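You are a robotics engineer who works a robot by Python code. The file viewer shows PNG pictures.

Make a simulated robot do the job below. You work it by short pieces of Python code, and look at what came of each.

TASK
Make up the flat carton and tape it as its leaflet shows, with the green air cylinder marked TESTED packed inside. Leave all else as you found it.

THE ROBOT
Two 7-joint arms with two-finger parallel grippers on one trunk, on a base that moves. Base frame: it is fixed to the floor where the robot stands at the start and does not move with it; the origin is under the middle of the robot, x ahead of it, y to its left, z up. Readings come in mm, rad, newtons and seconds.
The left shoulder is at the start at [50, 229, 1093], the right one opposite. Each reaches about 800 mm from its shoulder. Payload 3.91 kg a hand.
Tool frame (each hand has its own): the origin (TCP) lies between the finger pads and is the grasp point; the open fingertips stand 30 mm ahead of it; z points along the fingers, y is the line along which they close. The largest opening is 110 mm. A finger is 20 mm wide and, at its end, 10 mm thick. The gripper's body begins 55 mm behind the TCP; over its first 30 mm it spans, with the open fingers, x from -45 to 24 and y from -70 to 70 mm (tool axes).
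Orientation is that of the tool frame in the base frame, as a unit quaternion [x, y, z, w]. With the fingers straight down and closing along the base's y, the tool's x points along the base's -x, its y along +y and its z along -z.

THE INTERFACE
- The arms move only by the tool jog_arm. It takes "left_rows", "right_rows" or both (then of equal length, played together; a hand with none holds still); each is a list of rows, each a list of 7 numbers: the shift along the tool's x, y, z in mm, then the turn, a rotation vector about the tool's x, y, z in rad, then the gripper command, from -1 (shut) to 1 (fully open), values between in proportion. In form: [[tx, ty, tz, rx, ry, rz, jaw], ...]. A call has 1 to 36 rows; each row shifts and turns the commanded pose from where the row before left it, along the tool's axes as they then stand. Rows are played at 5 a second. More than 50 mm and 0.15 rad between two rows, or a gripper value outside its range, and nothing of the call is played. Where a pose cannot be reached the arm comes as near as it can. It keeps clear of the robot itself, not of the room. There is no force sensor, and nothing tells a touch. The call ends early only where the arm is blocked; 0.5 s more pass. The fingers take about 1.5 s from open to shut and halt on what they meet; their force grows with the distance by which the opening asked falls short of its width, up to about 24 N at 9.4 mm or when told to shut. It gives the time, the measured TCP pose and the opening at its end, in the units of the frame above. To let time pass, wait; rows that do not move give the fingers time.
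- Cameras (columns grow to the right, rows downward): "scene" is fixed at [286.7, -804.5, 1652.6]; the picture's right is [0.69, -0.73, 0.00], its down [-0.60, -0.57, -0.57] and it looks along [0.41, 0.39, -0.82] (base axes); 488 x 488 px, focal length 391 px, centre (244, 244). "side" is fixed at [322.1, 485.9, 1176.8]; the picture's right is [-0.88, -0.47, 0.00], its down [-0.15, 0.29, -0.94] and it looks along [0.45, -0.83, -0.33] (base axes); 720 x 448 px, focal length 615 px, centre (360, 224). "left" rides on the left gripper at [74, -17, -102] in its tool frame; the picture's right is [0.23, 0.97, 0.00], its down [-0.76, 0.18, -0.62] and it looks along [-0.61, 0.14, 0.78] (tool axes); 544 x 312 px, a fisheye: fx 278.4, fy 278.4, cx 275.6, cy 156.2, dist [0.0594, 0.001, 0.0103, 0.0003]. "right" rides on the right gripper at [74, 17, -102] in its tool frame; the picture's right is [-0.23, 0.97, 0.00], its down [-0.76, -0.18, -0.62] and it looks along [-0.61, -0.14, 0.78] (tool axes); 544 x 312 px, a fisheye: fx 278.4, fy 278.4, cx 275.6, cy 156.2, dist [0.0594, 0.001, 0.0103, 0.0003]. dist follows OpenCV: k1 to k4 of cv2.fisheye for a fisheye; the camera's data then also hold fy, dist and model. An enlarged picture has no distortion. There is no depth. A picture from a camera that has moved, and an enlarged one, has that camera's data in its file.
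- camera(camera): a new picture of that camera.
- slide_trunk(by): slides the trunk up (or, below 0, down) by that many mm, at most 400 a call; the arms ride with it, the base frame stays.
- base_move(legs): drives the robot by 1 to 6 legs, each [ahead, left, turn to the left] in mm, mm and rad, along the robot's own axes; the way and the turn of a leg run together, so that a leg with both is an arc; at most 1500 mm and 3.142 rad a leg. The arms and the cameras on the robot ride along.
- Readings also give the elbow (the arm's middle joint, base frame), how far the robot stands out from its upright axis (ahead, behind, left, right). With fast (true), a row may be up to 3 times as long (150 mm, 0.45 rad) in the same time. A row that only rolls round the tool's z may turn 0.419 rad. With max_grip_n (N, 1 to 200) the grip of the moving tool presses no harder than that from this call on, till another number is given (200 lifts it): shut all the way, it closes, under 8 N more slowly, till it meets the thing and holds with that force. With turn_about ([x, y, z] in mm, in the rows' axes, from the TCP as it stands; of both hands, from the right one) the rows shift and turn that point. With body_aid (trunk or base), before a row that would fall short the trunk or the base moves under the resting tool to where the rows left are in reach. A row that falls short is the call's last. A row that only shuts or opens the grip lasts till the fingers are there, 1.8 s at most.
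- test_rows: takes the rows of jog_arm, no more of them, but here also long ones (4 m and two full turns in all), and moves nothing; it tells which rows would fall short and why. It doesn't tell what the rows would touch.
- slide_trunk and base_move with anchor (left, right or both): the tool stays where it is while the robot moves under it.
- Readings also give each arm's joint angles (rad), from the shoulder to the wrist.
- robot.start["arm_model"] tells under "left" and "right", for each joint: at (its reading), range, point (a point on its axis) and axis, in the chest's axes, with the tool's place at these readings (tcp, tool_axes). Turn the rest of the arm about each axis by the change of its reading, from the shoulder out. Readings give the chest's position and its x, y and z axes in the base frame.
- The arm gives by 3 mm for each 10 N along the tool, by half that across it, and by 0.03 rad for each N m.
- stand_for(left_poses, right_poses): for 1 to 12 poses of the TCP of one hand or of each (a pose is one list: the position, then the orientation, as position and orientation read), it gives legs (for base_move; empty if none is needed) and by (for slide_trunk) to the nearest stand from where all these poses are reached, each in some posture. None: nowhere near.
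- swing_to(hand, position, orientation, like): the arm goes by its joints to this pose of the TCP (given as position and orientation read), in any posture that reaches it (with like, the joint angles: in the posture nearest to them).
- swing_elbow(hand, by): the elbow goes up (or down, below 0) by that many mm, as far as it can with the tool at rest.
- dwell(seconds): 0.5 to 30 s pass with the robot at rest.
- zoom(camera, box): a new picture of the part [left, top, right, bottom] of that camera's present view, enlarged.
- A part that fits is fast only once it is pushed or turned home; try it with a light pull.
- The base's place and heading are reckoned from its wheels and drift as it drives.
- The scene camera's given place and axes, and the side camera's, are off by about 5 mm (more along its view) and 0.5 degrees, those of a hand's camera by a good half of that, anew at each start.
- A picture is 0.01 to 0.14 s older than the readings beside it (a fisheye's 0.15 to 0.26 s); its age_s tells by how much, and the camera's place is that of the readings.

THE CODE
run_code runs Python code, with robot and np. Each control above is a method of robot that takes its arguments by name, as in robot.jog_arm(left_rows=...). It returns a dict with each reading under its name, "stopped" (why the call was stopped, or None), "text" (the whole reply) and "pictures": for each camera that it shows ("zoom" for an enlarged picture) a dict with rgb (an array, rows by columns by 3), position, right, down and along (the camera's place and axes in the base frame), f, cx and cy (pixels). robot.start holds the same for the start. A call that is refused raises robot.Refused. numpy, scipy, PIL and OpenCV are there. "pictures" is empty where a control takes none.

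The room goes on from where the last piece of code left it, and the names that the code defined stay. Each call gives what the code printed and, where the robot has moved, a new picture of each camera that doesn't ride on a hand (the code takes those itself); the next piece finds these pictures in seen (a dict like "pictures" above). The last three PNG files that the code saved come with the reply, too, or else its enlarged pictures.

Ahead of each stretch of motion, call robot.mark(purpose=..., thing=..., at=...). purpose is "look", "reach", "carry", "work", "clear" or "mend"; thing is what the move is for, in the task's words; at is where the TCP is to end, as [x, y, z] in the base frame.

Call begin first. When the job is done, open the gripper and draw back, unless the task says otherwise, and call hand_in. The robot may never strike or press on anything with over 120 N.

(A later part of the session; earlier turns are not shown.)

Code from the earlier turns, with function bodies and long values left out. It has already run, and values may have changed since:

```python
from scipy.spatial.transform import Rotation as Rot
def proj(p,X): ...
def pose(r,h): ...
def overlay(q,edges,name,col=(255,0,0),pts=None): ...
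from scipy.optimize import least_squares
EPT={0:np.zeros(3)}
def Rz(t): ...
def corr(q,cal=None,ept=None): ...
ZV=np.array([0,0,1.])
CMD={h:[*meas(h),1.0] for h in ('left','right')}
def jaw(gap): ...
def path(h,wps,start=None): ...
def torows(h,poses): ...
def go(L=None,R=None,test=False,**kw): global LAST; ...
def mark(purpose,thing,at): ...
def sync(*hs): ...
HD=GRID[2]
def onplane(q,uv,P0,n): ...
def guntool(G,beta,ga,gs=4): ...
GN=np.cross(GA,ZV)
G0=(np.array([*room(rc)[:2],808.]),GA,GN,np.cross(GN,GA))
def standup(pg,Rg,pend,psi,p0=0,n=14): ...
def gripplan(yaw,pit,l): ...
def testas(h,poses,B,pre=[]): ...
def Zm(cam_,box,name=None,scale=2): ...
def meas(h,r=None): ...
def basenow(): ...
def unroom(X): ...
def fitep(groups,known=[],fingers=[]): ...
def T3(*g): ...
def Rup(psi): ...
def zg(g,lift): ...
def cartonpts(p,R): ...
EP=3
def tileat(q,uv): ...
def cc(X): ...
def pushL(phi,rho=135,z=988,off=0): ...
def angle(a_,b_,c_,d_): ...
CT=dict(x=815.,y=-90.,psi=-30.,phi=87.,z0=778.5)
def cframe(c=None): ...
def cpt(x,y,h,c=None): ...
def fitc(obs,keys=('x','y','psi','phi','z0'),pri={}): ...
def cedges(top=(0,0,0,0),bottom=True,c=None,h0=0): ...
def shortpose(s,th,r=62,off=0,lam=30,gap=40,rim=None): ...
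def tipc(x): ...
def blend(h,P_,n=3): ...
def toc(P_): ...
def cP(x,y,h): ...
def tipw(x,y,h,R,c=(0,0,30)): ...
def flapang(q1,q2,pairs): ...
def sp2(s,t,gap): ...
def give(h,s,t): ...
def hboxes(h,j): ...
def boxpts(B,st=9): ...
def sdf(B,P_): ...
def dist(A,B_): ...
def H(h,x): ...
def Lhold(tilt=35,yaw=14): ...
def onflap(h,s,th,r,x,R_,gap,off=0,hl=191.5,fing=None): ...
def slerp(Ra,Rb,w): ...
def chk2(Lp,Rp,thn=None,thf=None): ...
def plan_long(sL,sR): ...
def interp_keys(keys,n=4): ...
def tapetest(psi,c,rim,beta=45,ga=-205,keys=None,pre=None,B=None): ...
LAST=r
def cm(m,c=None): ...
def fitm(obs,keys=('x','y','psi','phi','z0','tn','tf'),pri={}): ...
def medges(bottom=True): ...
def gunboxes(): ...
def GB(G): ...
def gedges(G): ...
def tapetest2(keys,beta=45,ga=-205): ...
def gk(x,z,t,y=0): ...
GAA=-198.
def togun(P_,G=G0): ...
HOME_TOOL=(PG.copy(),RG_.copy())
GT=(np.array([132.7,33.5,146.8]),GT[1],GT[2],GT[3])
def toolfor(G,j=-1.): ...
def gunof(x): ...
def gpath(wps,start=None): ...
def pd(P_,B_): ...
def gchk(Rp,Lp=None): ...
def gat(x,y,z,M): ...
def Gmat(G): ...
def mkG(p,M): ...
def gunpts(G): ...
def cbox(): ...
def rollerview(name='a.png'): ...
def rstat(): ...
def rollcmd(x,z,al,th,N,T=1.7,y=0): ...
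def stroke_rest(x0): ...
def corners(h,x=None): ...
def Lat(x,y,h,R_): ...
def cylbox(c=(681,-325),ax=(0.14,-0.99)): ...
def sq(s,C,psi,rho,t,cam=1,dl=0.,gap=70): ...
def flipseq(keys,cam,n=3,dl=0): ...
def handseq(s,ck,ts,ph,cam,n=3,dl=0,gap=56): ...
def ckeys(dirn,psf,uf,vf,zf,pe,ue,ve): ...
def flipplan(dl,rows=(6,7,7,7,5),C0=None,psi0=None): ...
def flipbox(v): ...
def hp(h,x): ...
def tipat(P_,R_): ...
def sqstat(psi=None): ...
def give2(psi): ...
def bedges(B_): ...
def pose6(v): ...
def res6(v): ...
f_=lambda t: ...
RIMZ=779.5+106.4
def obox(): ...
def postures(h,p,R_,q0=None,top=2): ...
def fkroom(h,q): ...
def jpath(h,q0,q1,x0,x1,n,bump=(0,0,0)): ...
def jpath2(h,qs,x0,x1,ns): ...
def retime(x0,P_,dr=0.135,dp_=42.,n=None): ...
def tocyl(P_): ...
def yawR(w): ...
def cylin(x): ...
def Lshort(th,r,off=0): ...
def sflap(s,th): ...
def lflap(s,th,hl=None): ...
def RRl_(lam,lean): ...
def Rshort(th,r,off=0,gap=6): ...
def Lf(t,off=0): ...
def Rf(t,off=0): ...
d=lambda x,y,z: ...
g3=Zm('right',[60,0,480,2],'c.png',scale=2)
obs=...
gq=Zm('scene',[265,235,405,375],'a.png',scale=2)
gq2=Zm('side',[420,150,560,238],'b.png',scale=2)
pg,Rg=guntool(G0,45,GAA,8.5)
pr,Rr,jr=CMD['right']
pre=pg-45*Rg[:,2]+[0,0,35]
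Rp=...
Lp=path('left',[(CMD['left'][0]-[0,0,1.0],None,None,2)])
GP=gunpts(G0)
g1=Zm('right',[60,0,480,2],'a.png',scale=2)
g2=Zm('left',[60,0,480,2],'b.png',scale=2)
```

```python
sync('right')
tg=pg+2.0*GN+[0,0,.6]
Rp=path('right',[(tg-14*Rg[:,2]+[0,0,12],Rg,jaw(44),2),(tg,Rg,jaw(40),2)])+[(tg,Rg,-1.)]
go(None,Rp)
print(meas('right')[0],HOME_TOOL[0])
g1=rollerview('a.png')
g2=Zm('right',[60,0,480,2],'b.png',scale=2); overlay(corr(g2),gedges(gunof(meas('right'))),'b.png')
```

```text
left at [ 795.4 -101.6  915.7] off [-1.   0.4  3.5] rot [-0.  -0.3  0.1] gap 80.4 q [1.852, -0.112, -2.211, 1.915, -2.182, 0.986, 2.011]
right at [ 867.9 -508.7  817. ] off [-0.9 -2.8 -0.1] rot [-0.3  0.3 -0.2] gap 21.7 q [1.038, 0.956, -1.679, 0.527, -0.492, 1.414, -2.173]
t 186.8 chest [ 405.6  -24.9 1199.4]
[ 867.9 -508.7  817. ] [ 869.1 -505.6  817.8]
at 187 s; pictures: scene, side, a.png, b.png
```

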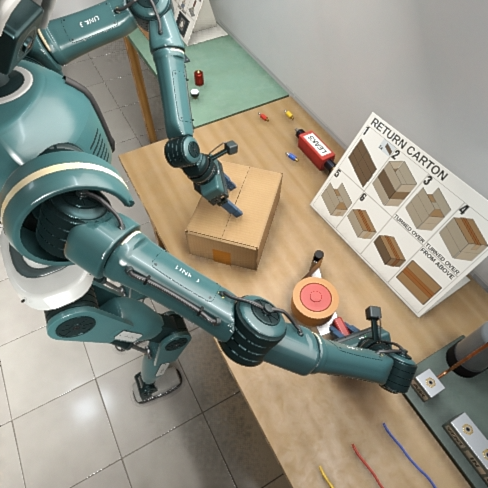

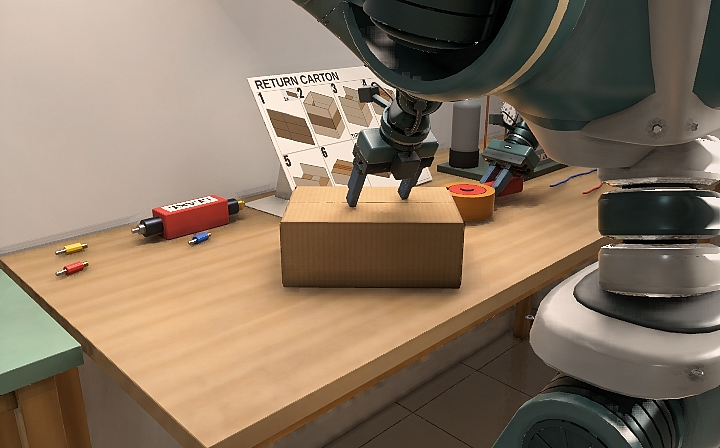

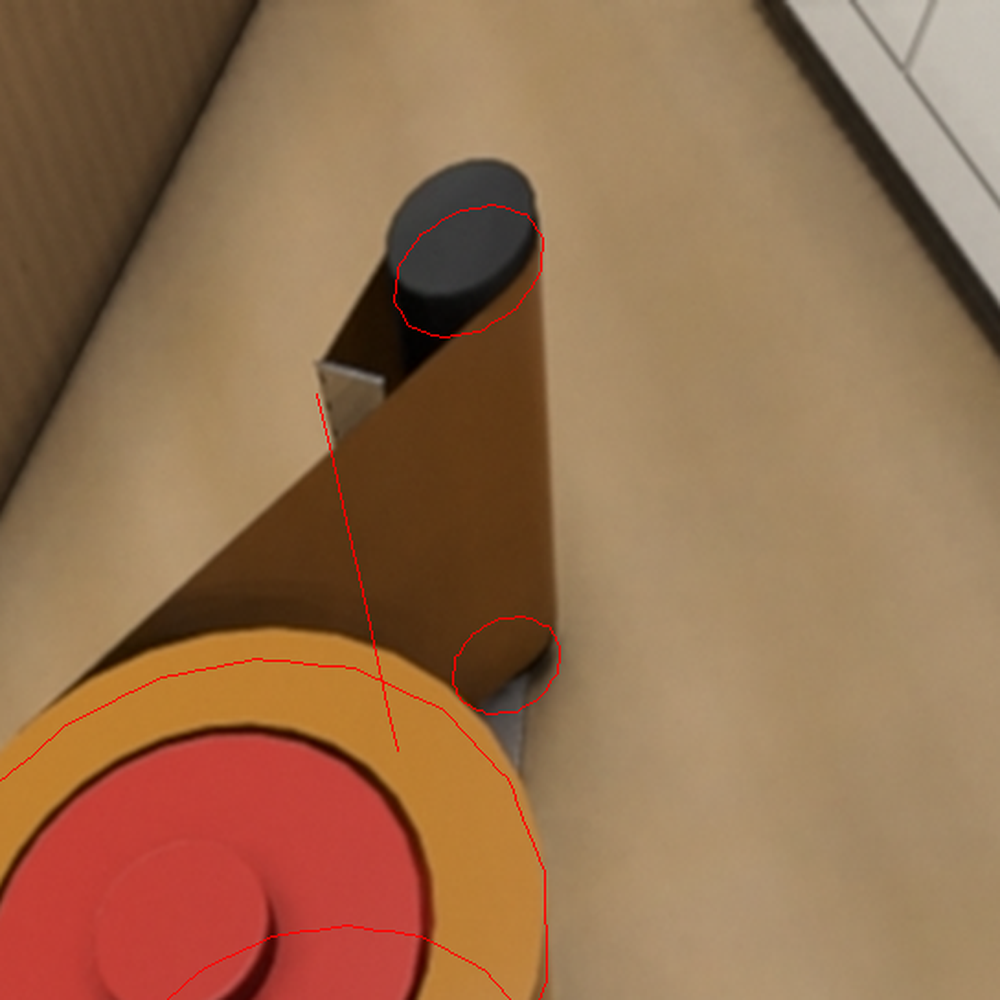

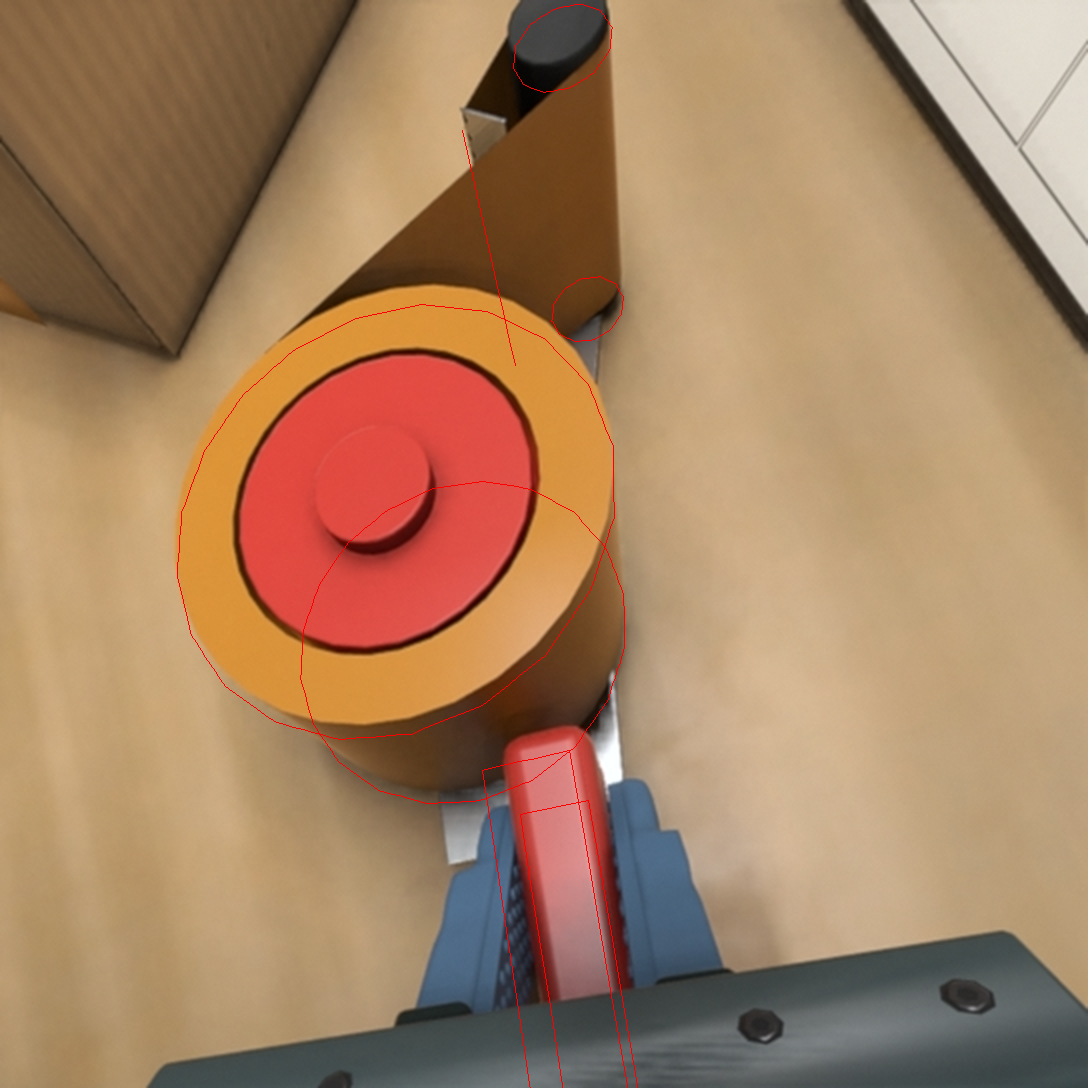

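```python
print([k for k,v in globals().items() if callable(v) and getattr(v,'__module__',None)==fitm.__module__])
print(GT)
HOME2=meas('right')
def fitgt(pts,keys=(0,1,2),G_=None):
    """pts: (q,uv,(ca,cn,r,s)) points on circles of the gun; refits the shift (a,n,s) and the turns (about a,n,s)"""
    G_=G_ or gunof(meas('right'))
    def mk(v):
        w=np.zeros(6); w[list(keys)]=v; M=np.stack(G_[1:],1); piv=G_[0]+M@np.array([-200,-37,0.]); Rr=Rot.from_rotvec(M@np.radians(w[3:])).as_matrix()
        c=piv+Rr@(G_[0]-piv)+M@w[:3]; M2=Rr@M; return (c,M2[:,0],M2[:,1],M2[:,2])
    t=np.linspace(0,2*np.pi,720)
    def res(v):
        c,a_,n_,s_=mk(v); r=[]
        for q,uv,(ca,cn,r_,s0) in pts:
            P_=c+np.outer(ca+r_*np.cos(t),a_)+np.outer(cn+r_*np.sin(t),n_)+s0*s_
            U=proj(corr(q),np.array([unroom(p) for p in P_])); d=np.linalg.norm(U-uv,axis=1); i=d.argmin()
            cen=U.mean(0); r.append(d[i]*np.sign(np.linalg.norm(uv-cen)-np.linalg.norm(U[i]-cen)))
        return np.r_[r,np.array(v)*.3]
    s=least_squares(res,np.zeros(len(keys)),diff_step=None,x_scale=1.,method='lm',max_nfev=400) if False else least_squares(res,np.full(len(keys),.5),diff_step=.05)
    print('shift',s.x.round(2),'res',s.fun.round(1)); return mk(s.x)
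cv=lambda x,y:np.array([272+x*.544,y*.544])
RO=(0,0,12,26); RL_=(-104,-60,54,24)
pts=[(g1,cv(*p),RO) for p in((480,158),(428,297),(388,245),(537,205))]+[(g2,np.array(p,float),RL_) for p in((428,285),(178,560),(360,724),(613,470),(290,340),(560,345),(520,655))]
Gn=fitgt(pts)
overlay(corr(g2),gedges(Gn),'b.png')
```

```text
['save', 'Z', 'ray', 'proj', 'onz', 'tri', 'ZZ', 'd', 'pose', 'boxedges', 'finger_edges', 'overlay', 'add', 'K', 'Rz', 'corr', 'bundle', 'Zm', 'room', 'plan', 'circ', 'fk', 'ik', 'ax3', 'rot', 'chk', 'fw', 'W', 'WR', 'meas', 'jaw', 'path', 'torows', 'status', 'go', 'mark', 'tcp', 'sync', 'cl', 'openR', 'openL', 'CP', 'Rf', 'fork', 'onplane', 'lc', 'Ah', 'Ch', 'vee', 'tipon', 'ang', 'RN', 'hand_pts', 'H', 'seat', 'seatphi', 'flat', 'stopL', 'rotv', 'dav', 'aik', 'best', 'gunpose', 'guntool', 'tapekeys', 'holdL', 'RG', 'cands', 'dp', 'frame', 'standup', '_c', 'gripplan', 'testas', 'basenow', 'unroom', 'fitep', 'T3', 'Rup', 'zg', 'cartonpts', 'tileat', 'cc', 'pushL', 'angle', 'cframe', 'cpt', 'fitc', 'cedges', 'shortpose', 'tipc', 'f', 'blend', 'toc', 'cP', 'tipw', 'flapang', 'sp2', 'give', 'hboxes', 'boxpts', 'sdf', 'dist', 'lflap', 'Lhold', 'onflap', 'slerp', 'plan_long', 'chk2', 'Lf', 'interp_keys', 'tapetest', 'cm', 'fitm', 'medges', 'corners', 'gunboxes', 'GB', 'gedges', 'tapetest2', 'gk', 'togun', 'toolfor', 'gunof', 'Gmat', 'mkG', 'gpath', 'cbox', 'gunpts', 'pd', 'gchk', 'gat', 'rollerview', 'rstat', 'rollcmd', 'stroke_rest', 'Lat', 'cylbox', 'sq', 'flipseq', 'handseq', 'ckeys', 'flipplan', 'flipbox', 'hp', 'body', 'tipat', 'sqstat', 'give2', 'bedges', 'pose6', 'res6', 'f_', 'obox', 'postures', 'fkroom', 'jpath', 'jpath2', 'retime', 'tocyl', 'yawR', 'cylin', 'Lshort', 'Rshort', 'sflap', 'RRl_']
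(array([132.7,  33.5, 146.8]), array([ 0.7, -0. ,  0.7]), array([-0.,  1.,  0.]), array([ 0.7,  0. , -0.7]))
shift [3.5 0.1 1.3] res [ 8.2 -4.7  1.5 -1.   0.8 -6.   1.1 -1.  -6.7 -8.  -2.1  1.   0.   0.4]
at 187 s; pictures: b.png
```

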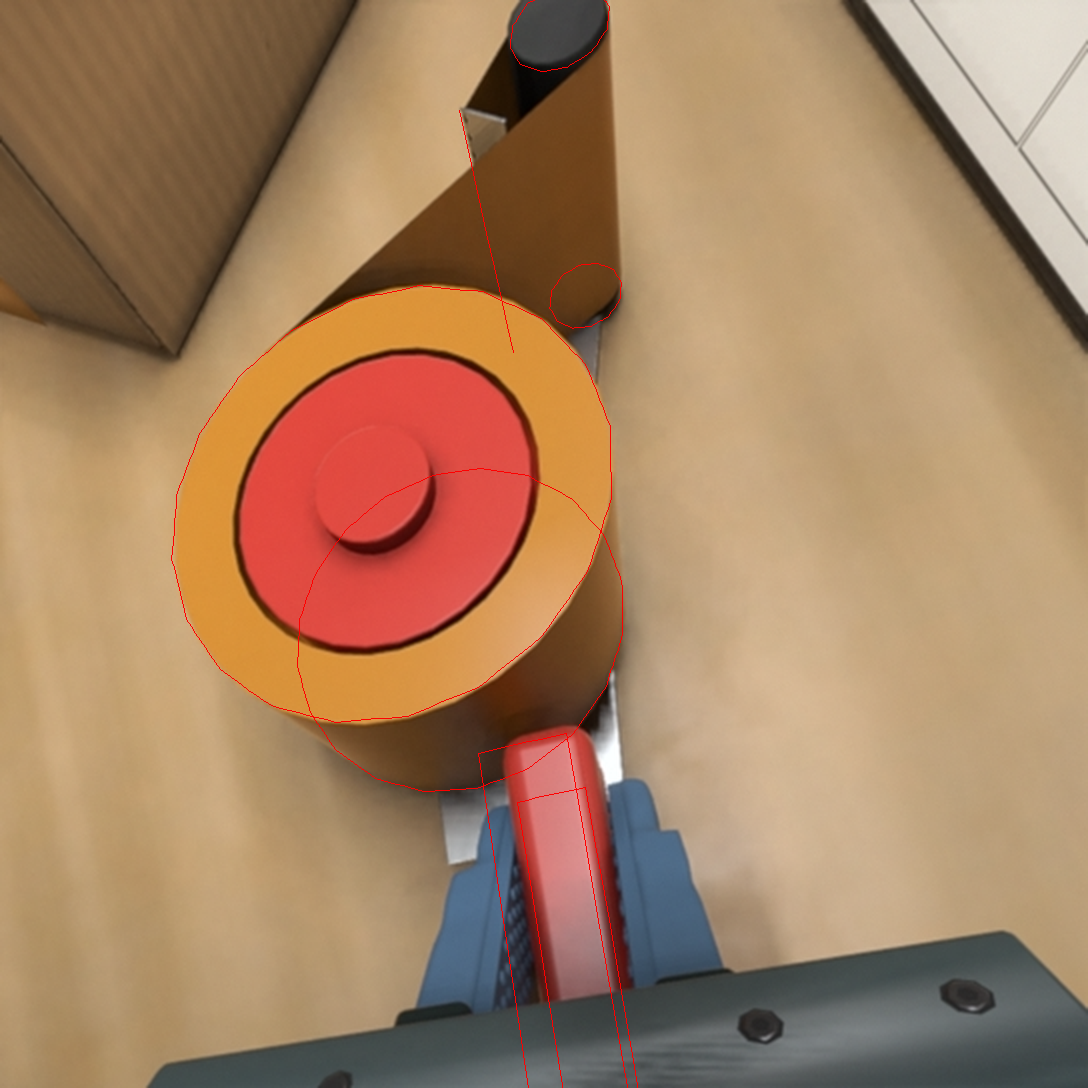

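```python
GT_old=GT
pm,Rm=meas('right'); GT=(Rm.T@(Gn[0]-pm),Rm.T@Gn[1],Rm.T@Gn[2],Rm.T@Gn[3]); print(GT)
GH=Gn
sync('right')
Gs=gunof(CMD['right']); M0=Gmat(Gs); M1=Gmat(gk(0,0,66)); print(np.degrees(Rot.from_matrix(M1@M0.T).magnitude()))
LEAF=(np.zeros(3),np.eye(3),np.array([[(1029.,1300),(-520,-130),(779,1045)]]))
def carry():
    return gpath([(mkG(Gs[0]+[0,0,50],M0),2),(mkG(Gs[0]+[-4,20,135],slerp(M0,M1,.25)),4),(gat(0,160,72,slerp(M0,M1,.62)),5),(gat(105,112,60,slerp(M0,M1,.86)),4),(gk(176,18,65,46),3),(gk(176,-38,78,4),3),(gk(166,-47,80),2)])
Rp=carry(); gchk(Rp)
for i,x in enumerate(Rp):
    P_=gunpts(gunof(x)); print(i,'leaf gun %.0f hand %.0f'%(pd(P_,LEAF),pd(hp('right',x),LEAF)),'zmin %.0f'%(P_[:,2].min()-779.5),x[0].round())
go(None,Rp,test=True)
```

```text
(array([136.1,  33.6, 148.3]), array([ 0.7, -0. ,  0.7]), array([-0.,  1.,  0.]), array([ 0.7,  0. , -0.7]))
126.6275926999371
0 roller [-68. 237. -53.] carton 112 gun-L 196 R-L 334 R-carton 233 umax 946
1 roller [-68. 237. -29.] carton 112 gun-L 193 R-L 330 R-carton 233 umax 946
2 roller [-68. 236.  -4.] carton 100 gun-L 191 R-L 317 R-carton 221 umax 948
3 roller [-65. 232.  22.] carton 89 gun-L 181 R-L 303 R-carton 210 umax 949
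4 roller [-62. 226.  44.] carton 91 gun-L 166 R-L 289 R-carton 202 umax 950
5 roller [-57. 220.  56.] carton 99 gun-L 153 R-L 268 R-carton 197 umax 951
6 roller [-50. 213.  61.] carton 105 gun-L 132 R-L 245 R-carton 190 umax 953
7 roller [-41. 202.  66.] carton 99 gun-L 113 R-L 220 R-carton 186 umax 954
8 roller [-28. 189.  69.] carton 90 gun-L 102 R-L 195 R-carton 183 umax 954
9 roller [-15. 175.  71.] carton 80 gun-L 81 R-L 172 R-carton 183 umax 955
10 roller [ -0. 160.  72.] carton 70 gun-L 56 R-L 151 R-carton 191 umax 955
11 roller [ 20. 148.  71.] carton 62 gun-L 50 R-L 135 R-carton 199 umax 961
12 roller [ 49. 138.  69.] carton 55 gun-L 66 R-L 106 R-carton 205 umax 982
13 roller [ 79. 128.  65.] carton 49 gun-L 65 R-L 87 R-carton 210 umax 1007
14 roller [105. 112.  60.] carton 44 gun-L 60 R-L 80 R-carton 213 umax 1026
15 roller [131.  89.  50.] carton 36 gun-L 56 R-L 76 R-carton 209 umax 1041
16 roller [158.  64.  35.] carton 29 gun-L 65 R-L 77 R-carton 198 umax 1057
17 roller [176.  46.  18.] carton 34 gun-L 85 R-L 92 R-carton 185 umax 1071
18 roller [182.  31.  -2.] carton 36 gun-L 98 R-L 88 R-carton 168 umax 1083
19 roller [180.  15. -24.] carton 35 gun-L 109 R-L 77 R-carton 150 umax 1089
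20 roller [176.   4. -38.] carton 31 gun-L 119 R-L 78 R-carton 139 umax 1096
21 roller [172.   0. -44.] carton 26 gun-L 117 R-L 74 R-carton 133 umax 1095
22 roller [166.   0. -47.] carton 21 gun-L 115 R-L 73 R-carton 130 umax 1095
0 leaf gun 83 hand 102 zmin 25 [ 868. -509.  843.]
1 leaf gun 83 hand 102 zmin 49 [ 868. -509.  867.]
2 leaf gun 81 hand 112 zmin 75 [ 853. -501.  902.]
3 leaf gun 80 hand 121 zmin 101 [ 839. -488.  940.]
4 leaf gun 79 hand 130 zmin 122 [ 827. -473.  974.]
5 leaf gun 78 hand 135 zmin 134 [ 817. -456. 1000.]
6 leaf gun 76 hand 137 zmin 139 [ 810. -433. 1022.]
7 leaf gun 75 hand 138 zmin 144 [ 805. -406. 1044.]
8 leaf gun 75 hand 137 zmin 149 [ 805. -374. 1065.]
9 leaf gun 74 hand 135 zmin 153 [ 808. -340. 1084.]
10 leaf gun 74 hand 132 zmin 155 [ 815. -306. 1101.]
11 leaf gun 68 hand 124 zmin 156 [ 829. -273. 1112.]
12 leaf gun 55 hand 110 zmin 155 [ 853. -236. 1121.]
13 leaf gun 41 hand 95 zmin 153 [ 879. -198. 1127.]
14 leaf gun 39 hand 85 zmin 150 [ 900. -161. 1130.]
15 leaf gun 58 hand 72 zmin 142 [ 913. -121. 1126.]
16 leaf gun 85 hand 53 zmin 128 [ 926.  -80. 1114.]
17 leaf gun 104 hand 34 zmin 112 [ 938.  -52. 1100.]
18 leaf gun 120 hand 20 zmin 92 [ 942.  -27. 1084.]
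19 leaf gun 138 hand 12 zmin 70 [ 940.   -5. 1064.]
20 leaf gun 148 hand 10 zmin 56 [ 941.   10. 1052.]
21 leaf gun 151 hand 9 zmin 50 [ 937.   12. 1045.]
22 leaf gun 150 hand 9 zmin 47 [ 936.   11. 1043.]
right_rows 23 max step 46.2 0.164
every row is in reach
at 187 s; pictures: scene, side
```

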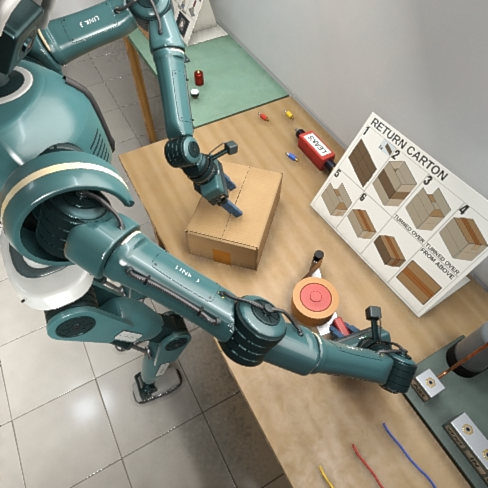

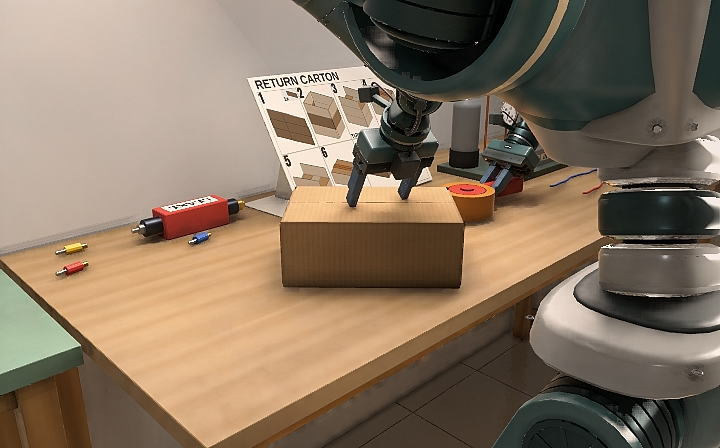

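```python
qa=Zm('scene',[300,100,488,330],'a.png',scale=2); qb=Zm('side',[230,55,430,230],'b.png',scale=1.5)
```

```text
at 187 s; pictures: a.png, b.png
```

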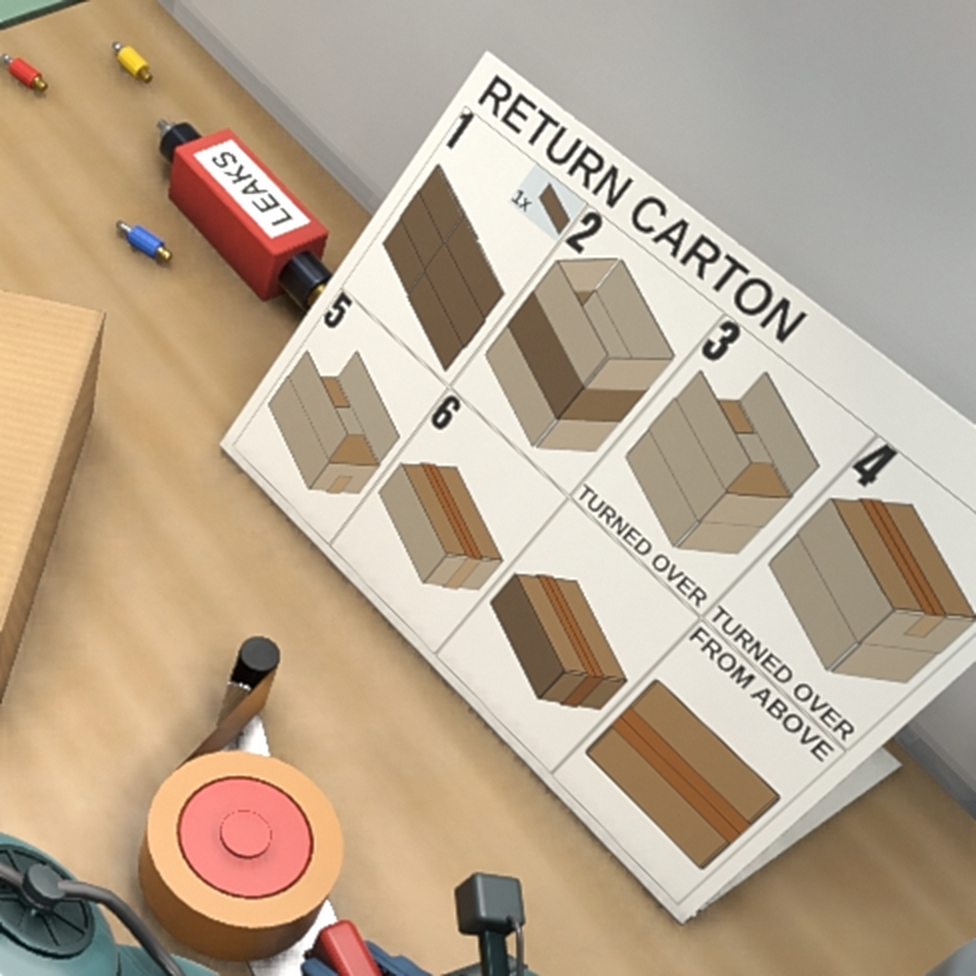

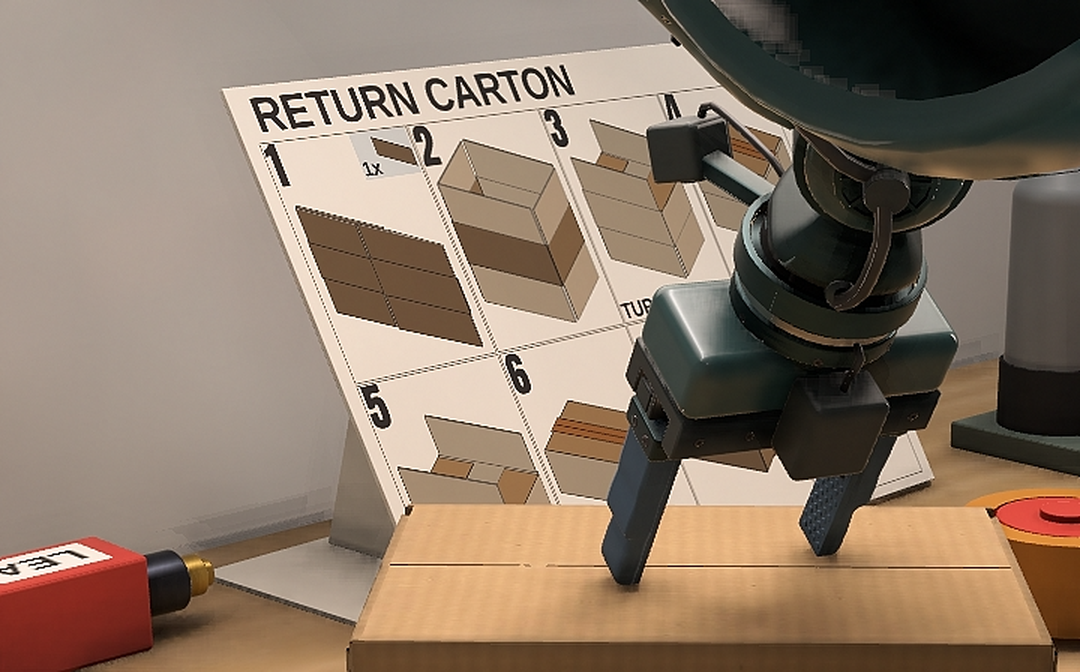

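```python
TL=T3((qa,(487,51)),(qb,(222,89))); BR=T3((qa,(683,922)),(qb,(934,482))); BL=onplane(qa,(219,446),[0,0,782],ZV); print(TL,BL,BR)
e1=(BR-BL)/np.linalg.norm(BR-BL); e2=TL-BL; e2-=e1*(e2@e1); hL=np.linalg.norm(e2); e2/=hL; e3=np.cross(e1,e2); print(e3)
LEAF=(BL,np.stack([e1,e2,e3],1),np.array([[(-3,np.linalg.norm(BR-BL)+3),(-3,hL+3),(-60,3) if e3[0]<0 else (-3,60)]]))
def carry():
    return gpath([(mkG(Gs[0]+[0,0,50],M0),2),(mkG(Gs[0]+[-4,20,130],slerp(M0,M1,.25)),4),(gat(0,165,62,slerp(M0,M1,.62)),5),(gat(105,116,54,slerp(M0,M1,.86)),4),(gk(176,16,66,48),4),(gk(176,-37,78,4),3),(gk(166,-47,80),2)])
Rp=carry()
for i,x in enumerate(Rp):
    P_=gunpts(gunof(x)); print(i,'leaf gun %.0f hand %.0f'%(pd(P_,LEAF),pd(hp('right',x),LEAF)),'carton %.0f'%pd(P_,cbox()),'gun-L %.0f'%pd(P_,H('left',CMD['left'])),'R-L %.0f'%dist(H('left',CMD['left']),H('right',x))[0])
go(None,Rp,test=True)
```

```text
[1180.2 -127.3 1043.9] [1031.  -137.5  782. ] [1063.8 -556.   781.7]
[-0.9 -0.1  0.5]
0 leaf gun 99 hand 163 carton 112 gun-L 196 R-L 334
1 leaf gun 108 hand 175 carton 112 gun-L 193 R-L 330
2 leaf gun 122 hand 206 carton 100 gun-L 191 R-L 317
3 leaf gun 138 hand 234 carton 89 gun-L 180 R-L 303
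4 leaf gun 151 hand 256 carton 89 gun-L 166 R-L 289
5 leaf gun 159 hand 273 carton 95 gun-L 153 R-L 269
6 leaf gun 161 hand 283 carton 101 gun-L 133 R-L 245
7 leaf gun 158 hand 281 carton 96 gun-L 114 R-L 220
8 leaf gun 156 hand 277 carton 88 gun-L 102 R-L 196
9 leaf gun 153 hand 271 carton 78 gun-L 84 R-L 172
10 leaf gun 149 hand 264 carton 67 gun-L 59 R-L 151
11 leaf gun 141 hand 252 carton 58 gun-L 50 R-L 136
12 leaf gun 126 hand 233 carton 50 gun-L 66 R-L 106
13 leaf gun 111 hand 212 carton 43 gun-L 67 R-L 86
14 leaf gun 103 hand 192 carton 38 gun-L 62 R-L 81
15 leaf gun 106 hand 181 carton 33 gun-L 58 R-L 78
16 leaf gun 115 hand 168 carton 27 gun-L 59 R-L 75
17 leaf gun 125 hand 154 carton 27 gun-L 72 R-L 82
18 leaf gun 135 hand 140 carton 34 gun-L 87 R-L 95
19 leaf gun 145 hand 130 carton 36 gun-L 100 R-L 91
20 leaf gun 156 hand 124 carton 35 gun-L 111 R-L 80
21 leaf gun 162 hand 119 carton 31 gun-L 119 R-L 79
22 leaf gun 162 hand 119 carton 26 gun-L 117 R-L 74
23 leaf gun 161 hand 118 carton 21 gun-L 115 R-L 73
right_rows 24 max step 46.7 0.164
every row is in reach
at 187 s; pictures: scene, side
```

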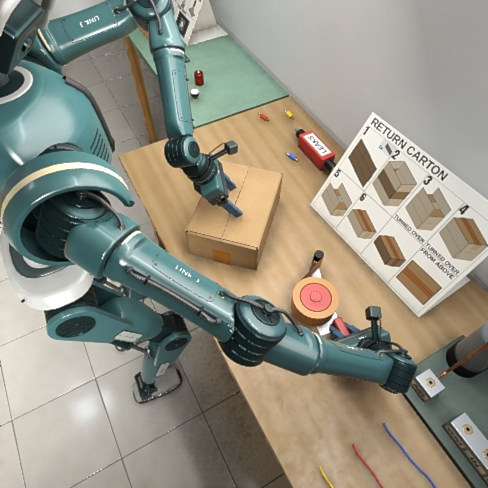

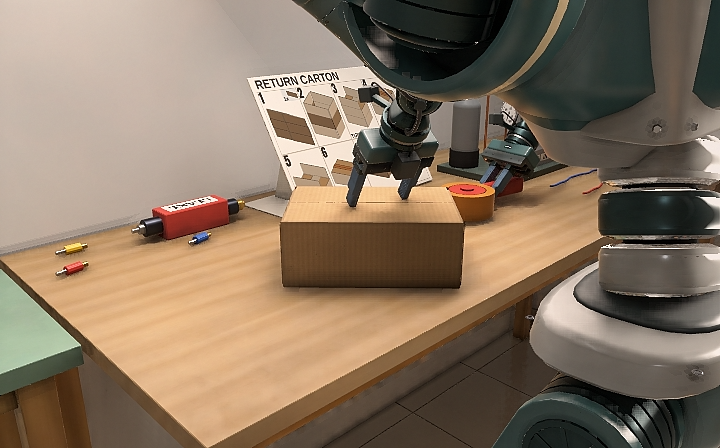

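```python
Rp=gpath([(mkG(Gs[0]+[0,0,50],M0),2),(mkG(Gs[0]+[-4,20,130],slerp(M0,M1,.25)),4),(gat(0,168,62,slerp(M0,M1,.62)),6),(gat(105,118,55,slerp(M0,M1,.86)),4),(gk(176,16,66,48),4),(gk(176,-37,78,4),3),(gk(166,-47,80),2)])
mark('carry','tape gun',Rp[-1][0])
go(None,Rp); rstat(); print(corners('left'))
g1=rollerview('a.png')
g2=Zm('side',[200,150,480,324],'b.png',scale=2); overlay(corr(g2),gedges(gunof(meas('right')))+medges(False),'b.png')
g3=Zm('left',[0,0,330,2],'c.png',scale=2); overlay(corr(g3),gedges(gunof(meas('right')))+medges(False),'c.png')
```

```text
left at [ 795.4 -101.7  915.7] off [-0.9  0.3  3.5] rot [-0.1 -0.3  0.2] gap 80.4 q [1.852, -0.113, -2.211, 1.915, -2.182, 0.984, 2.011]
right at [ 938.4    9.2 1043.6] off [ 2.7 -1.5  0.8] rot [ 0.  -0.2  0.2] gap 21.7 q [1.628, 0.103, -1.829, 0.775, -0.543, 1.452, 1.251]
t 192.8 chest [ 405.9  -24.9 1199.6]
roller [167.3   3.4 -46.2] cmd [166.  -0. -47.] theta 79.9 / 80.0 roll tilt 0.1 elbow [ 769. -270. 1212.]
[[-51.2  15.4 105.7]
 [ 29.1 -25.1 105.7]]
at 193 s; pictures: scene, side, a.png, b.png, c.png
```

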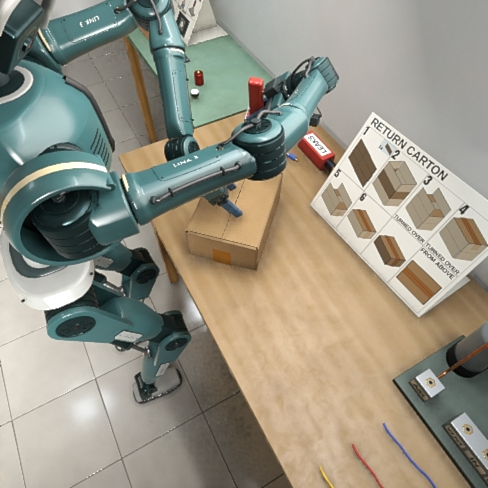

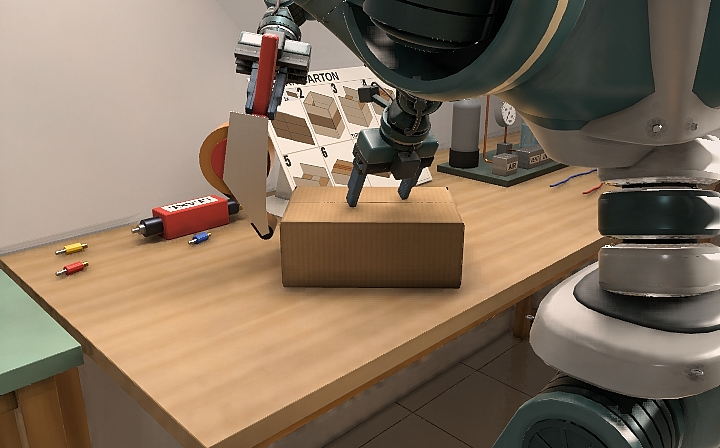

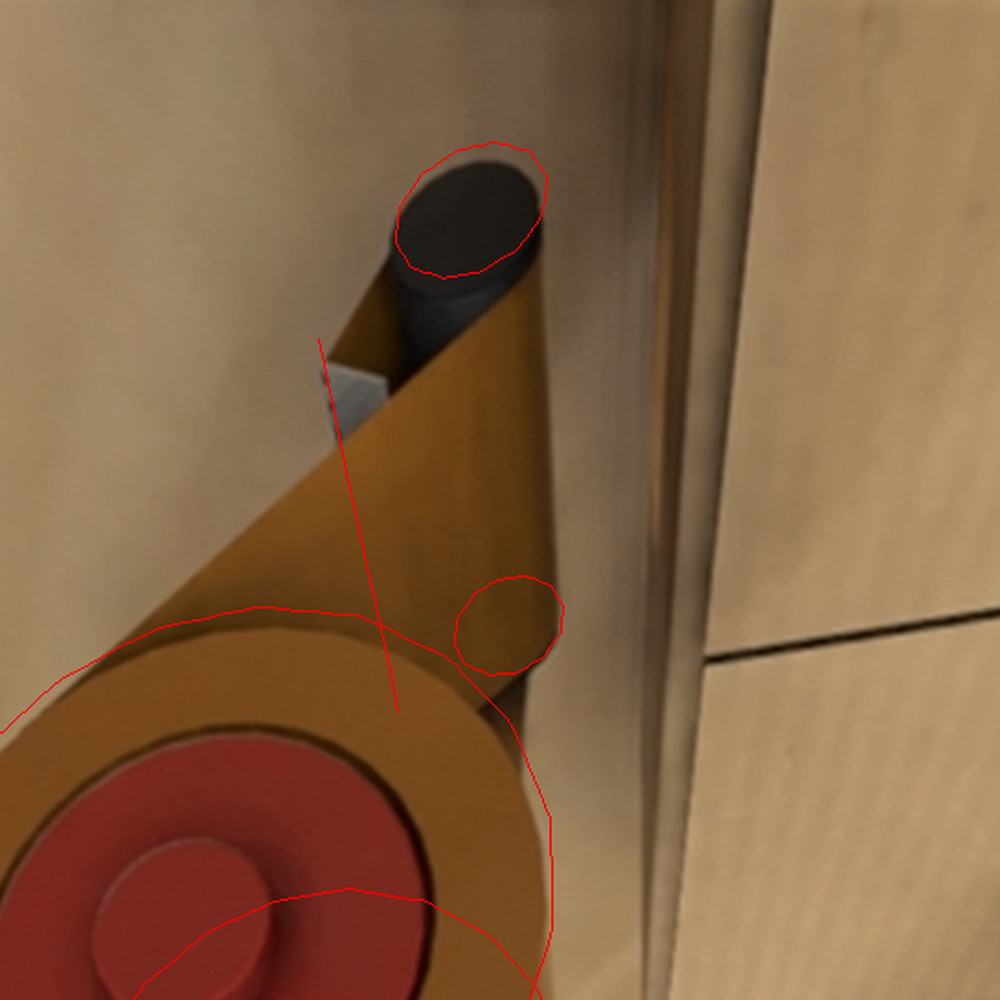

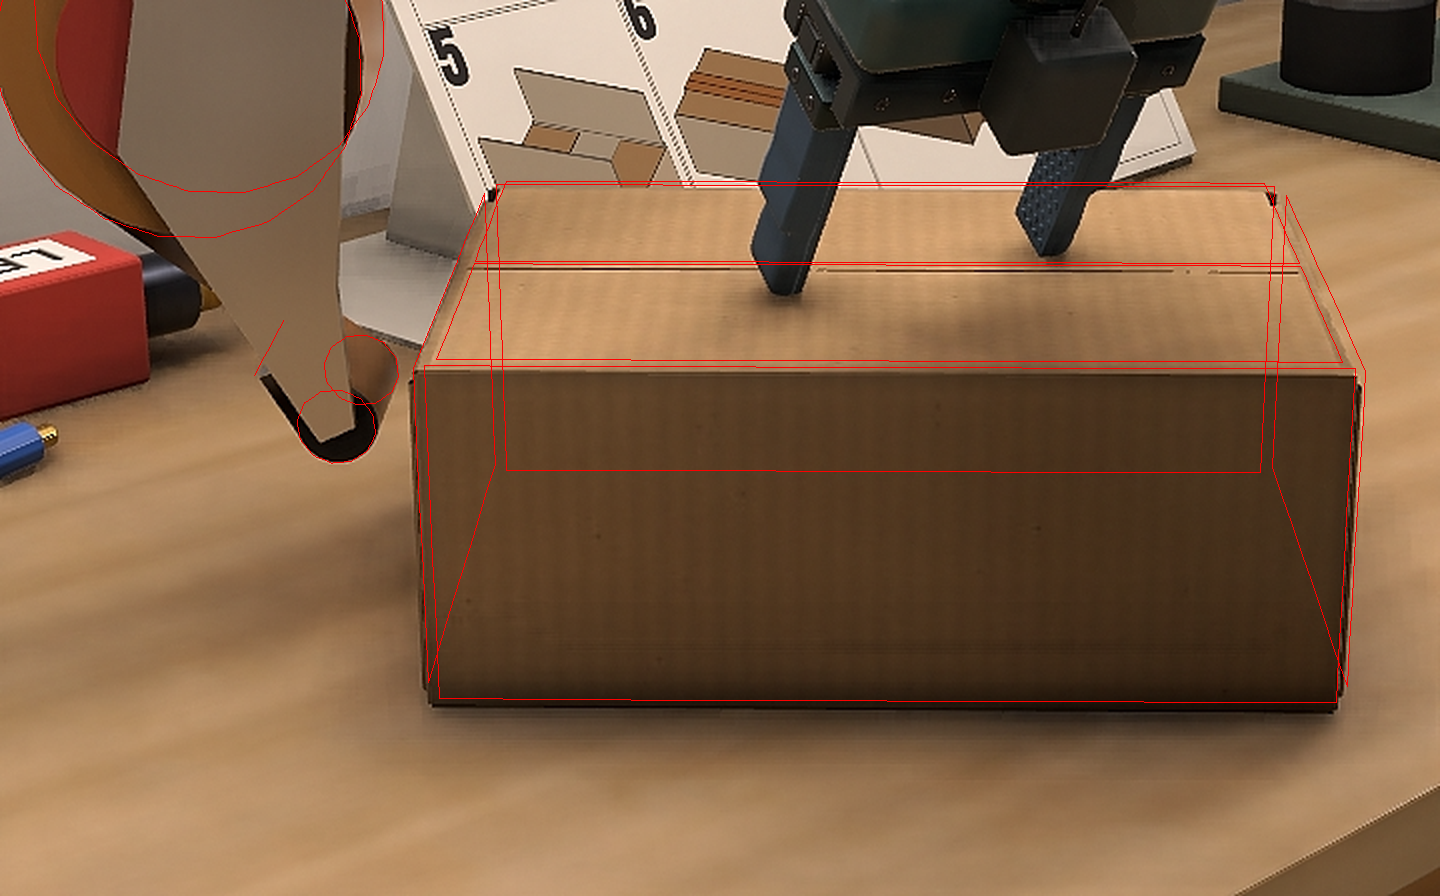

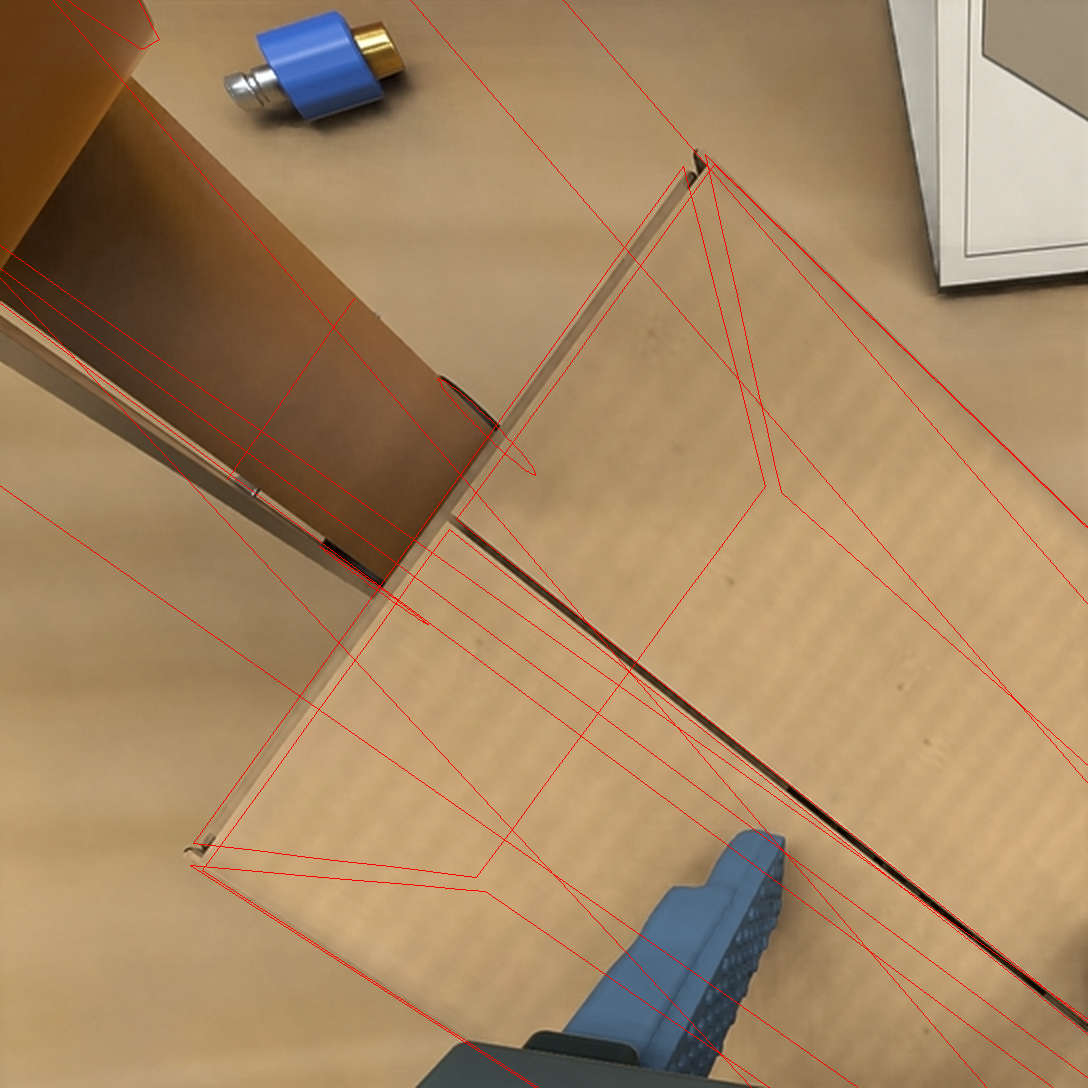

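```python
p_,R_=pose(LAST,'right')
print('cam in tool now',R_.T@(np.array(g1['position'])-p_))
c1=robot.camera(camera='right'); q=c1['pictures']['right']; print(R_.T@(np.array(q['position'])-p_), [R_.T@np.array(q[k]) for k in('right','down','along')])
print([k for k in c1.keys()]); print(c1['text'][:600])
print(pts[0][0]['position'], HOME2[0])
e=EPT[EP]; pb=Rz(e[2]).T@(Rz(HD)@HOME2[0]-[e[0],e[1],0]); Rb=Rz(e[2]).T@Rz(HD)@HOME2[1]
print('cam in tool at grasp',Rb.T@(np.array(pts[0][0]['position'])-pb))
```

```text
cam in tool now [  72.5   16.9 -103.1]
[  72.5   16.9 -103.1] [array([-0.2,  1. , -0. ]), array([-0.8, -0.2, -0.6]), array([-0.6, -0.1,  0.8])]
['stopped', 'text', 'taken', 'pictures']
taken
[ 686.  -765.6  941.7] [ 867.9 -508.7  817. ]
cam in tool at grasp [  74.    18.9 -102.3]
at 193 s; pictures: none, as the robot has not moved
```

```python
def camtool(q,h='right'):
    sg=1 if h=='right' else -1
    # zoomed pictures have turned axes, so use a plain picture
    A=np.stack([q['right'],q['down'],q['along']],1).astype(float)
    An=np.stack([[-.23*sg,.97,0],[-.76,-.18*sg,-.62],[-.61,-.14*sg,.78]],1); U,S_,Vt=np.linalg.svd(An); An=U@Vt
    R=A@An.T; return np.array(q['position'])-R@np.array([74,17*sg,-102.]),R
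pc,Rc=camtool(q); print(pc-p_, np.degrees(Rot.from_matrix(Rc@R_.T).as_rotvec()))
g2r=Zm('right',[60,0,480,2],'b.png',scale=2)
pts2=[(g1,cv(*p),RO) for p in((482,160),(432,297),(391,245),(541,208))]+[(g2r,np.array(p,float),RL_) for p in((428,285),(178,560),(360,724),(613,470),(290,340),(560,345),(520,655))]
Gn2=fitgt(pts2); print('roller by camera',toc(Gn2[0])-[0,0,RIMZ-CT['z0']])
overlay(corr(g2r),gedges(Gn2)+medges(False),'b.png')
```

```text
[-0.3  0.2  2. ] [ 0.1 -0.  -0. ]
shift [-1.6 -1.7 -1.4] res [ 5.7 -4.3 -0.9  1.2  0.6 -3.6  1.4 -1.3 -5.9 -8.3 -2.6 -0.5 -0.5 -0.4]
roller by camera [168.7   2.  -44.3]
at 193 s; pictures: b.png
```

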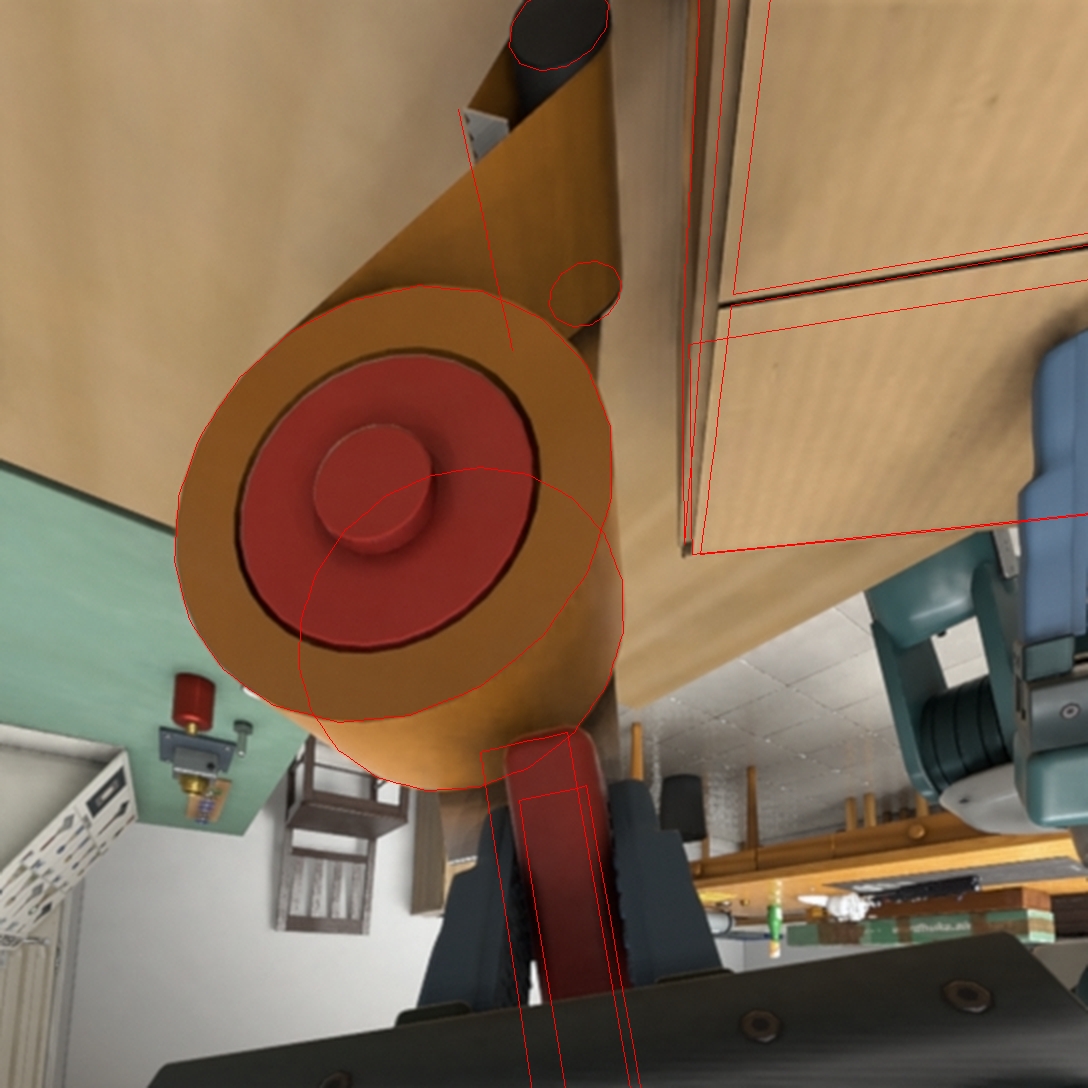

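```python
Ga=gk(166.8,-44.8,80,3.2); pm,Rm=CMD['right'][:2]
GT=(Rm.T@(Ga[0]-pm),Rm.T@Ga[1],Rm.T@Ga[2],Rm.T@Ga[3]); print(GT)
P1=gpath([(gk(150,-49,82),2),(gk(134,-49,83),3)])
K1=[gk(133.5,-40,83),gk(133.2,-27,82.5),gk(133,-14,82),gk(132,0,81),gk(128,6,80),gk(120,8,78),gk(100,8,75)]
K2=stroke_rest(103)+[rollcmd(-145,-62,180,35,9,y=.5),gk(-137.5,-59,45),gk(-138,-60,55),gk(-152,-61,54),gk(-190,-58,47,25)]
allR=P1+[toolfor(G) for G in K1]+[toolfor(G) for G in K2]
print(len(allR))
RL2=Lhold(42,6); pl2=Lat(-12,-64,106.0-3.7,RL2)
L1=CMD['left']; L2=(pl2,RL2,L1[2])
Lall=[L1]*len(P1+K1)+[L2]*len(K2)
gchk(allR,Lall)
r=robot.test_rows(right_rows=torows('right',allR)); print(r['text'])
r=robot.test_rows(left_rows=torows('left',path('left',[(pl2,RL2,None,4)]))); print(r['text'])
```

```text
(array([136.9,  32.4, 144.6]), array([ 0.7, -0. ,  0.7]), array([-0.,  1.,  0.]), array([ 0.7,  0. , -0.7]))
39
0 roller [158.   1. -48.] carton 12 gun-L 108 R-L 67 R-carton 126 umax 1091
1 roller [150.   0. -49.] carton 5 gun-L 102 R-L 64 R-carton 124 umax 1089
2 roller [144.  -0. -49.] carton -2 gun-L 97 R-L 60 R-carton 124 umax 1086
3 roller [138.  -1. -49.] carton -7 gun-L 92 R-L 57 R-carton 123 umax 1083
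4 roller [134.   0. -49.] carton -11 gun-L 88 R-L 56 R-carton 123 umax 1082
5 roller [134.   0. -40.] carton -12 gun-L 90 R-L 60 R-carton 132 umax 1082
6 roller [133.  -0. -27.] carton -12 gun-L 85 R-L 64 R-carton 145 umax 1079
7 roller [133.   0. -14.] carton -12 gun-L 82 R-L 70 R-carton 158 umax 1077
8 roller [132.   0.  -0.] carton -9 gun-L 79 R-L 75 R-carton 172 umax 1072
9 roller [128.   0.   6.] carton -6 gun-L 74 R-L 75 R-carton 178 umax 1065
10 roller [120.  -0.   8.] carton -4 gun-L 66 R-L 69 R-carton 180 umax 1051
11 roller [100.  -0.   8.] carton -4 gun-L 45 R-L 41 R-carton 179 umax 1024
12 roller [83.  1.  7.] carton -5 gun-L 43 R-L 59 R-carton 178 umax 1009
13 roller [67.  1.  7.] carton -5 gun-L 33 R-L 52 R-carton 177 umax 991
14 roller [50.  1.  7.] carton -5 gun-L 29 R-L 49 R-carton 176 umax 973
15 roller [34.  1.  7.] carton -5 gun-L 28 R-L 46 R-carton 174 umax 955
16 roller [18.  1.  6.] carton -6 gun-L 28 R-L 48 R-carton 173 umax 937
17 roller [1. 0. 6.] carton -6 gun-L 32 R-L 53 R-carton 171 umax 918
18 roller [-15.   1.   6.] carton -6 gun-L 30 R-L 64 R-carton 169 umax 899
19 roller [-31.   1.   5.] carton -7 gun-L 21 R-L 79 R-carton 167 umax 880
20 roller [-48.   1.   5.] carton -7 gun-L 18 R-L 96 R-carton 164 umax 860
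21 roller [-64.   0.   4.] carton -8 gun-L 19 R-L 115 R-carton 162 umax 841
22 roller [-80.   1.   4.] carton -8 gun-L 20 R-L 126 R-carton 161 umax 824
23 roller [-96.   1.   3.] carton -9 gun-L 31 R-L 134 R-carton 162 umax 807
24 roller [-112.    1.    3.] carton -9 gun-L 44 R-L 145 R-carton 166 umax 790
25 roller [-135.    1.    3.] carton -6 gun-L 64 R-L 163 R-carton 176 umax 766
26 roller [-139.    1.    2.] carton -4 gun-L 69 R-L 171 R-carton 177 umax 755
27 roller [-140.    1.    1.] carton -3 gun-L 71 R-L 180 R-carton 178 umax 747
28 roller [-139.    0.    1.] carton -5 gun-L 70 R-L 188 R-carton 177 umax 743
29 roller [-137.    1.   -5.] carton -7 gun-L 69 R-L 192 R-carton 172 umax 744
30 roller [-137.    0.  -17.] carton -8 gun-L 72 R-L 193 R-carton 165 umax 744
31 roller [-137.    0.  -30.] carton -8 gun-L 75 R-L 192 R-carton 158 umax 744
32 roller [-137.    0.  -41.] carton -8 gun-L 78 R-L 193 R-carton 152 umax 744
33 roller [-137.    0.  -47.] carton -8 gun-L 79 R-L 193 R-carton 149 umax 744
34 roller [-137.    0.  -57.] carton -8 gun-L 80 R-L 194 R-carton 143 umax 744
35 roller [-137.    0.  -59.] carton -8 gun-L 61 R-L 168 R-carton 132 umax 750
36 roller [-138.    0.  -60.] carton -10 gun-L 47 R-L 145 R-carton 124 umax 774
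37 roller [-152.   -0.  -61.] carton 4 gun-L 58 R-L 159 R-carton 133 umax 761
38 roller [-190.   25.  -58.] carton 45 gun-L 115 R-L 221 R-carton 171 umax 733
Traceback (most recent call last):
  File "code173", line 13, in <module>
    r=robot.test_rows(right_rows=torows('right',allR)); print(r['text'])
Refused: the rows must be a list of 1 to 36 entries
at 193 s; pictures: none, as the robot has not moved
```

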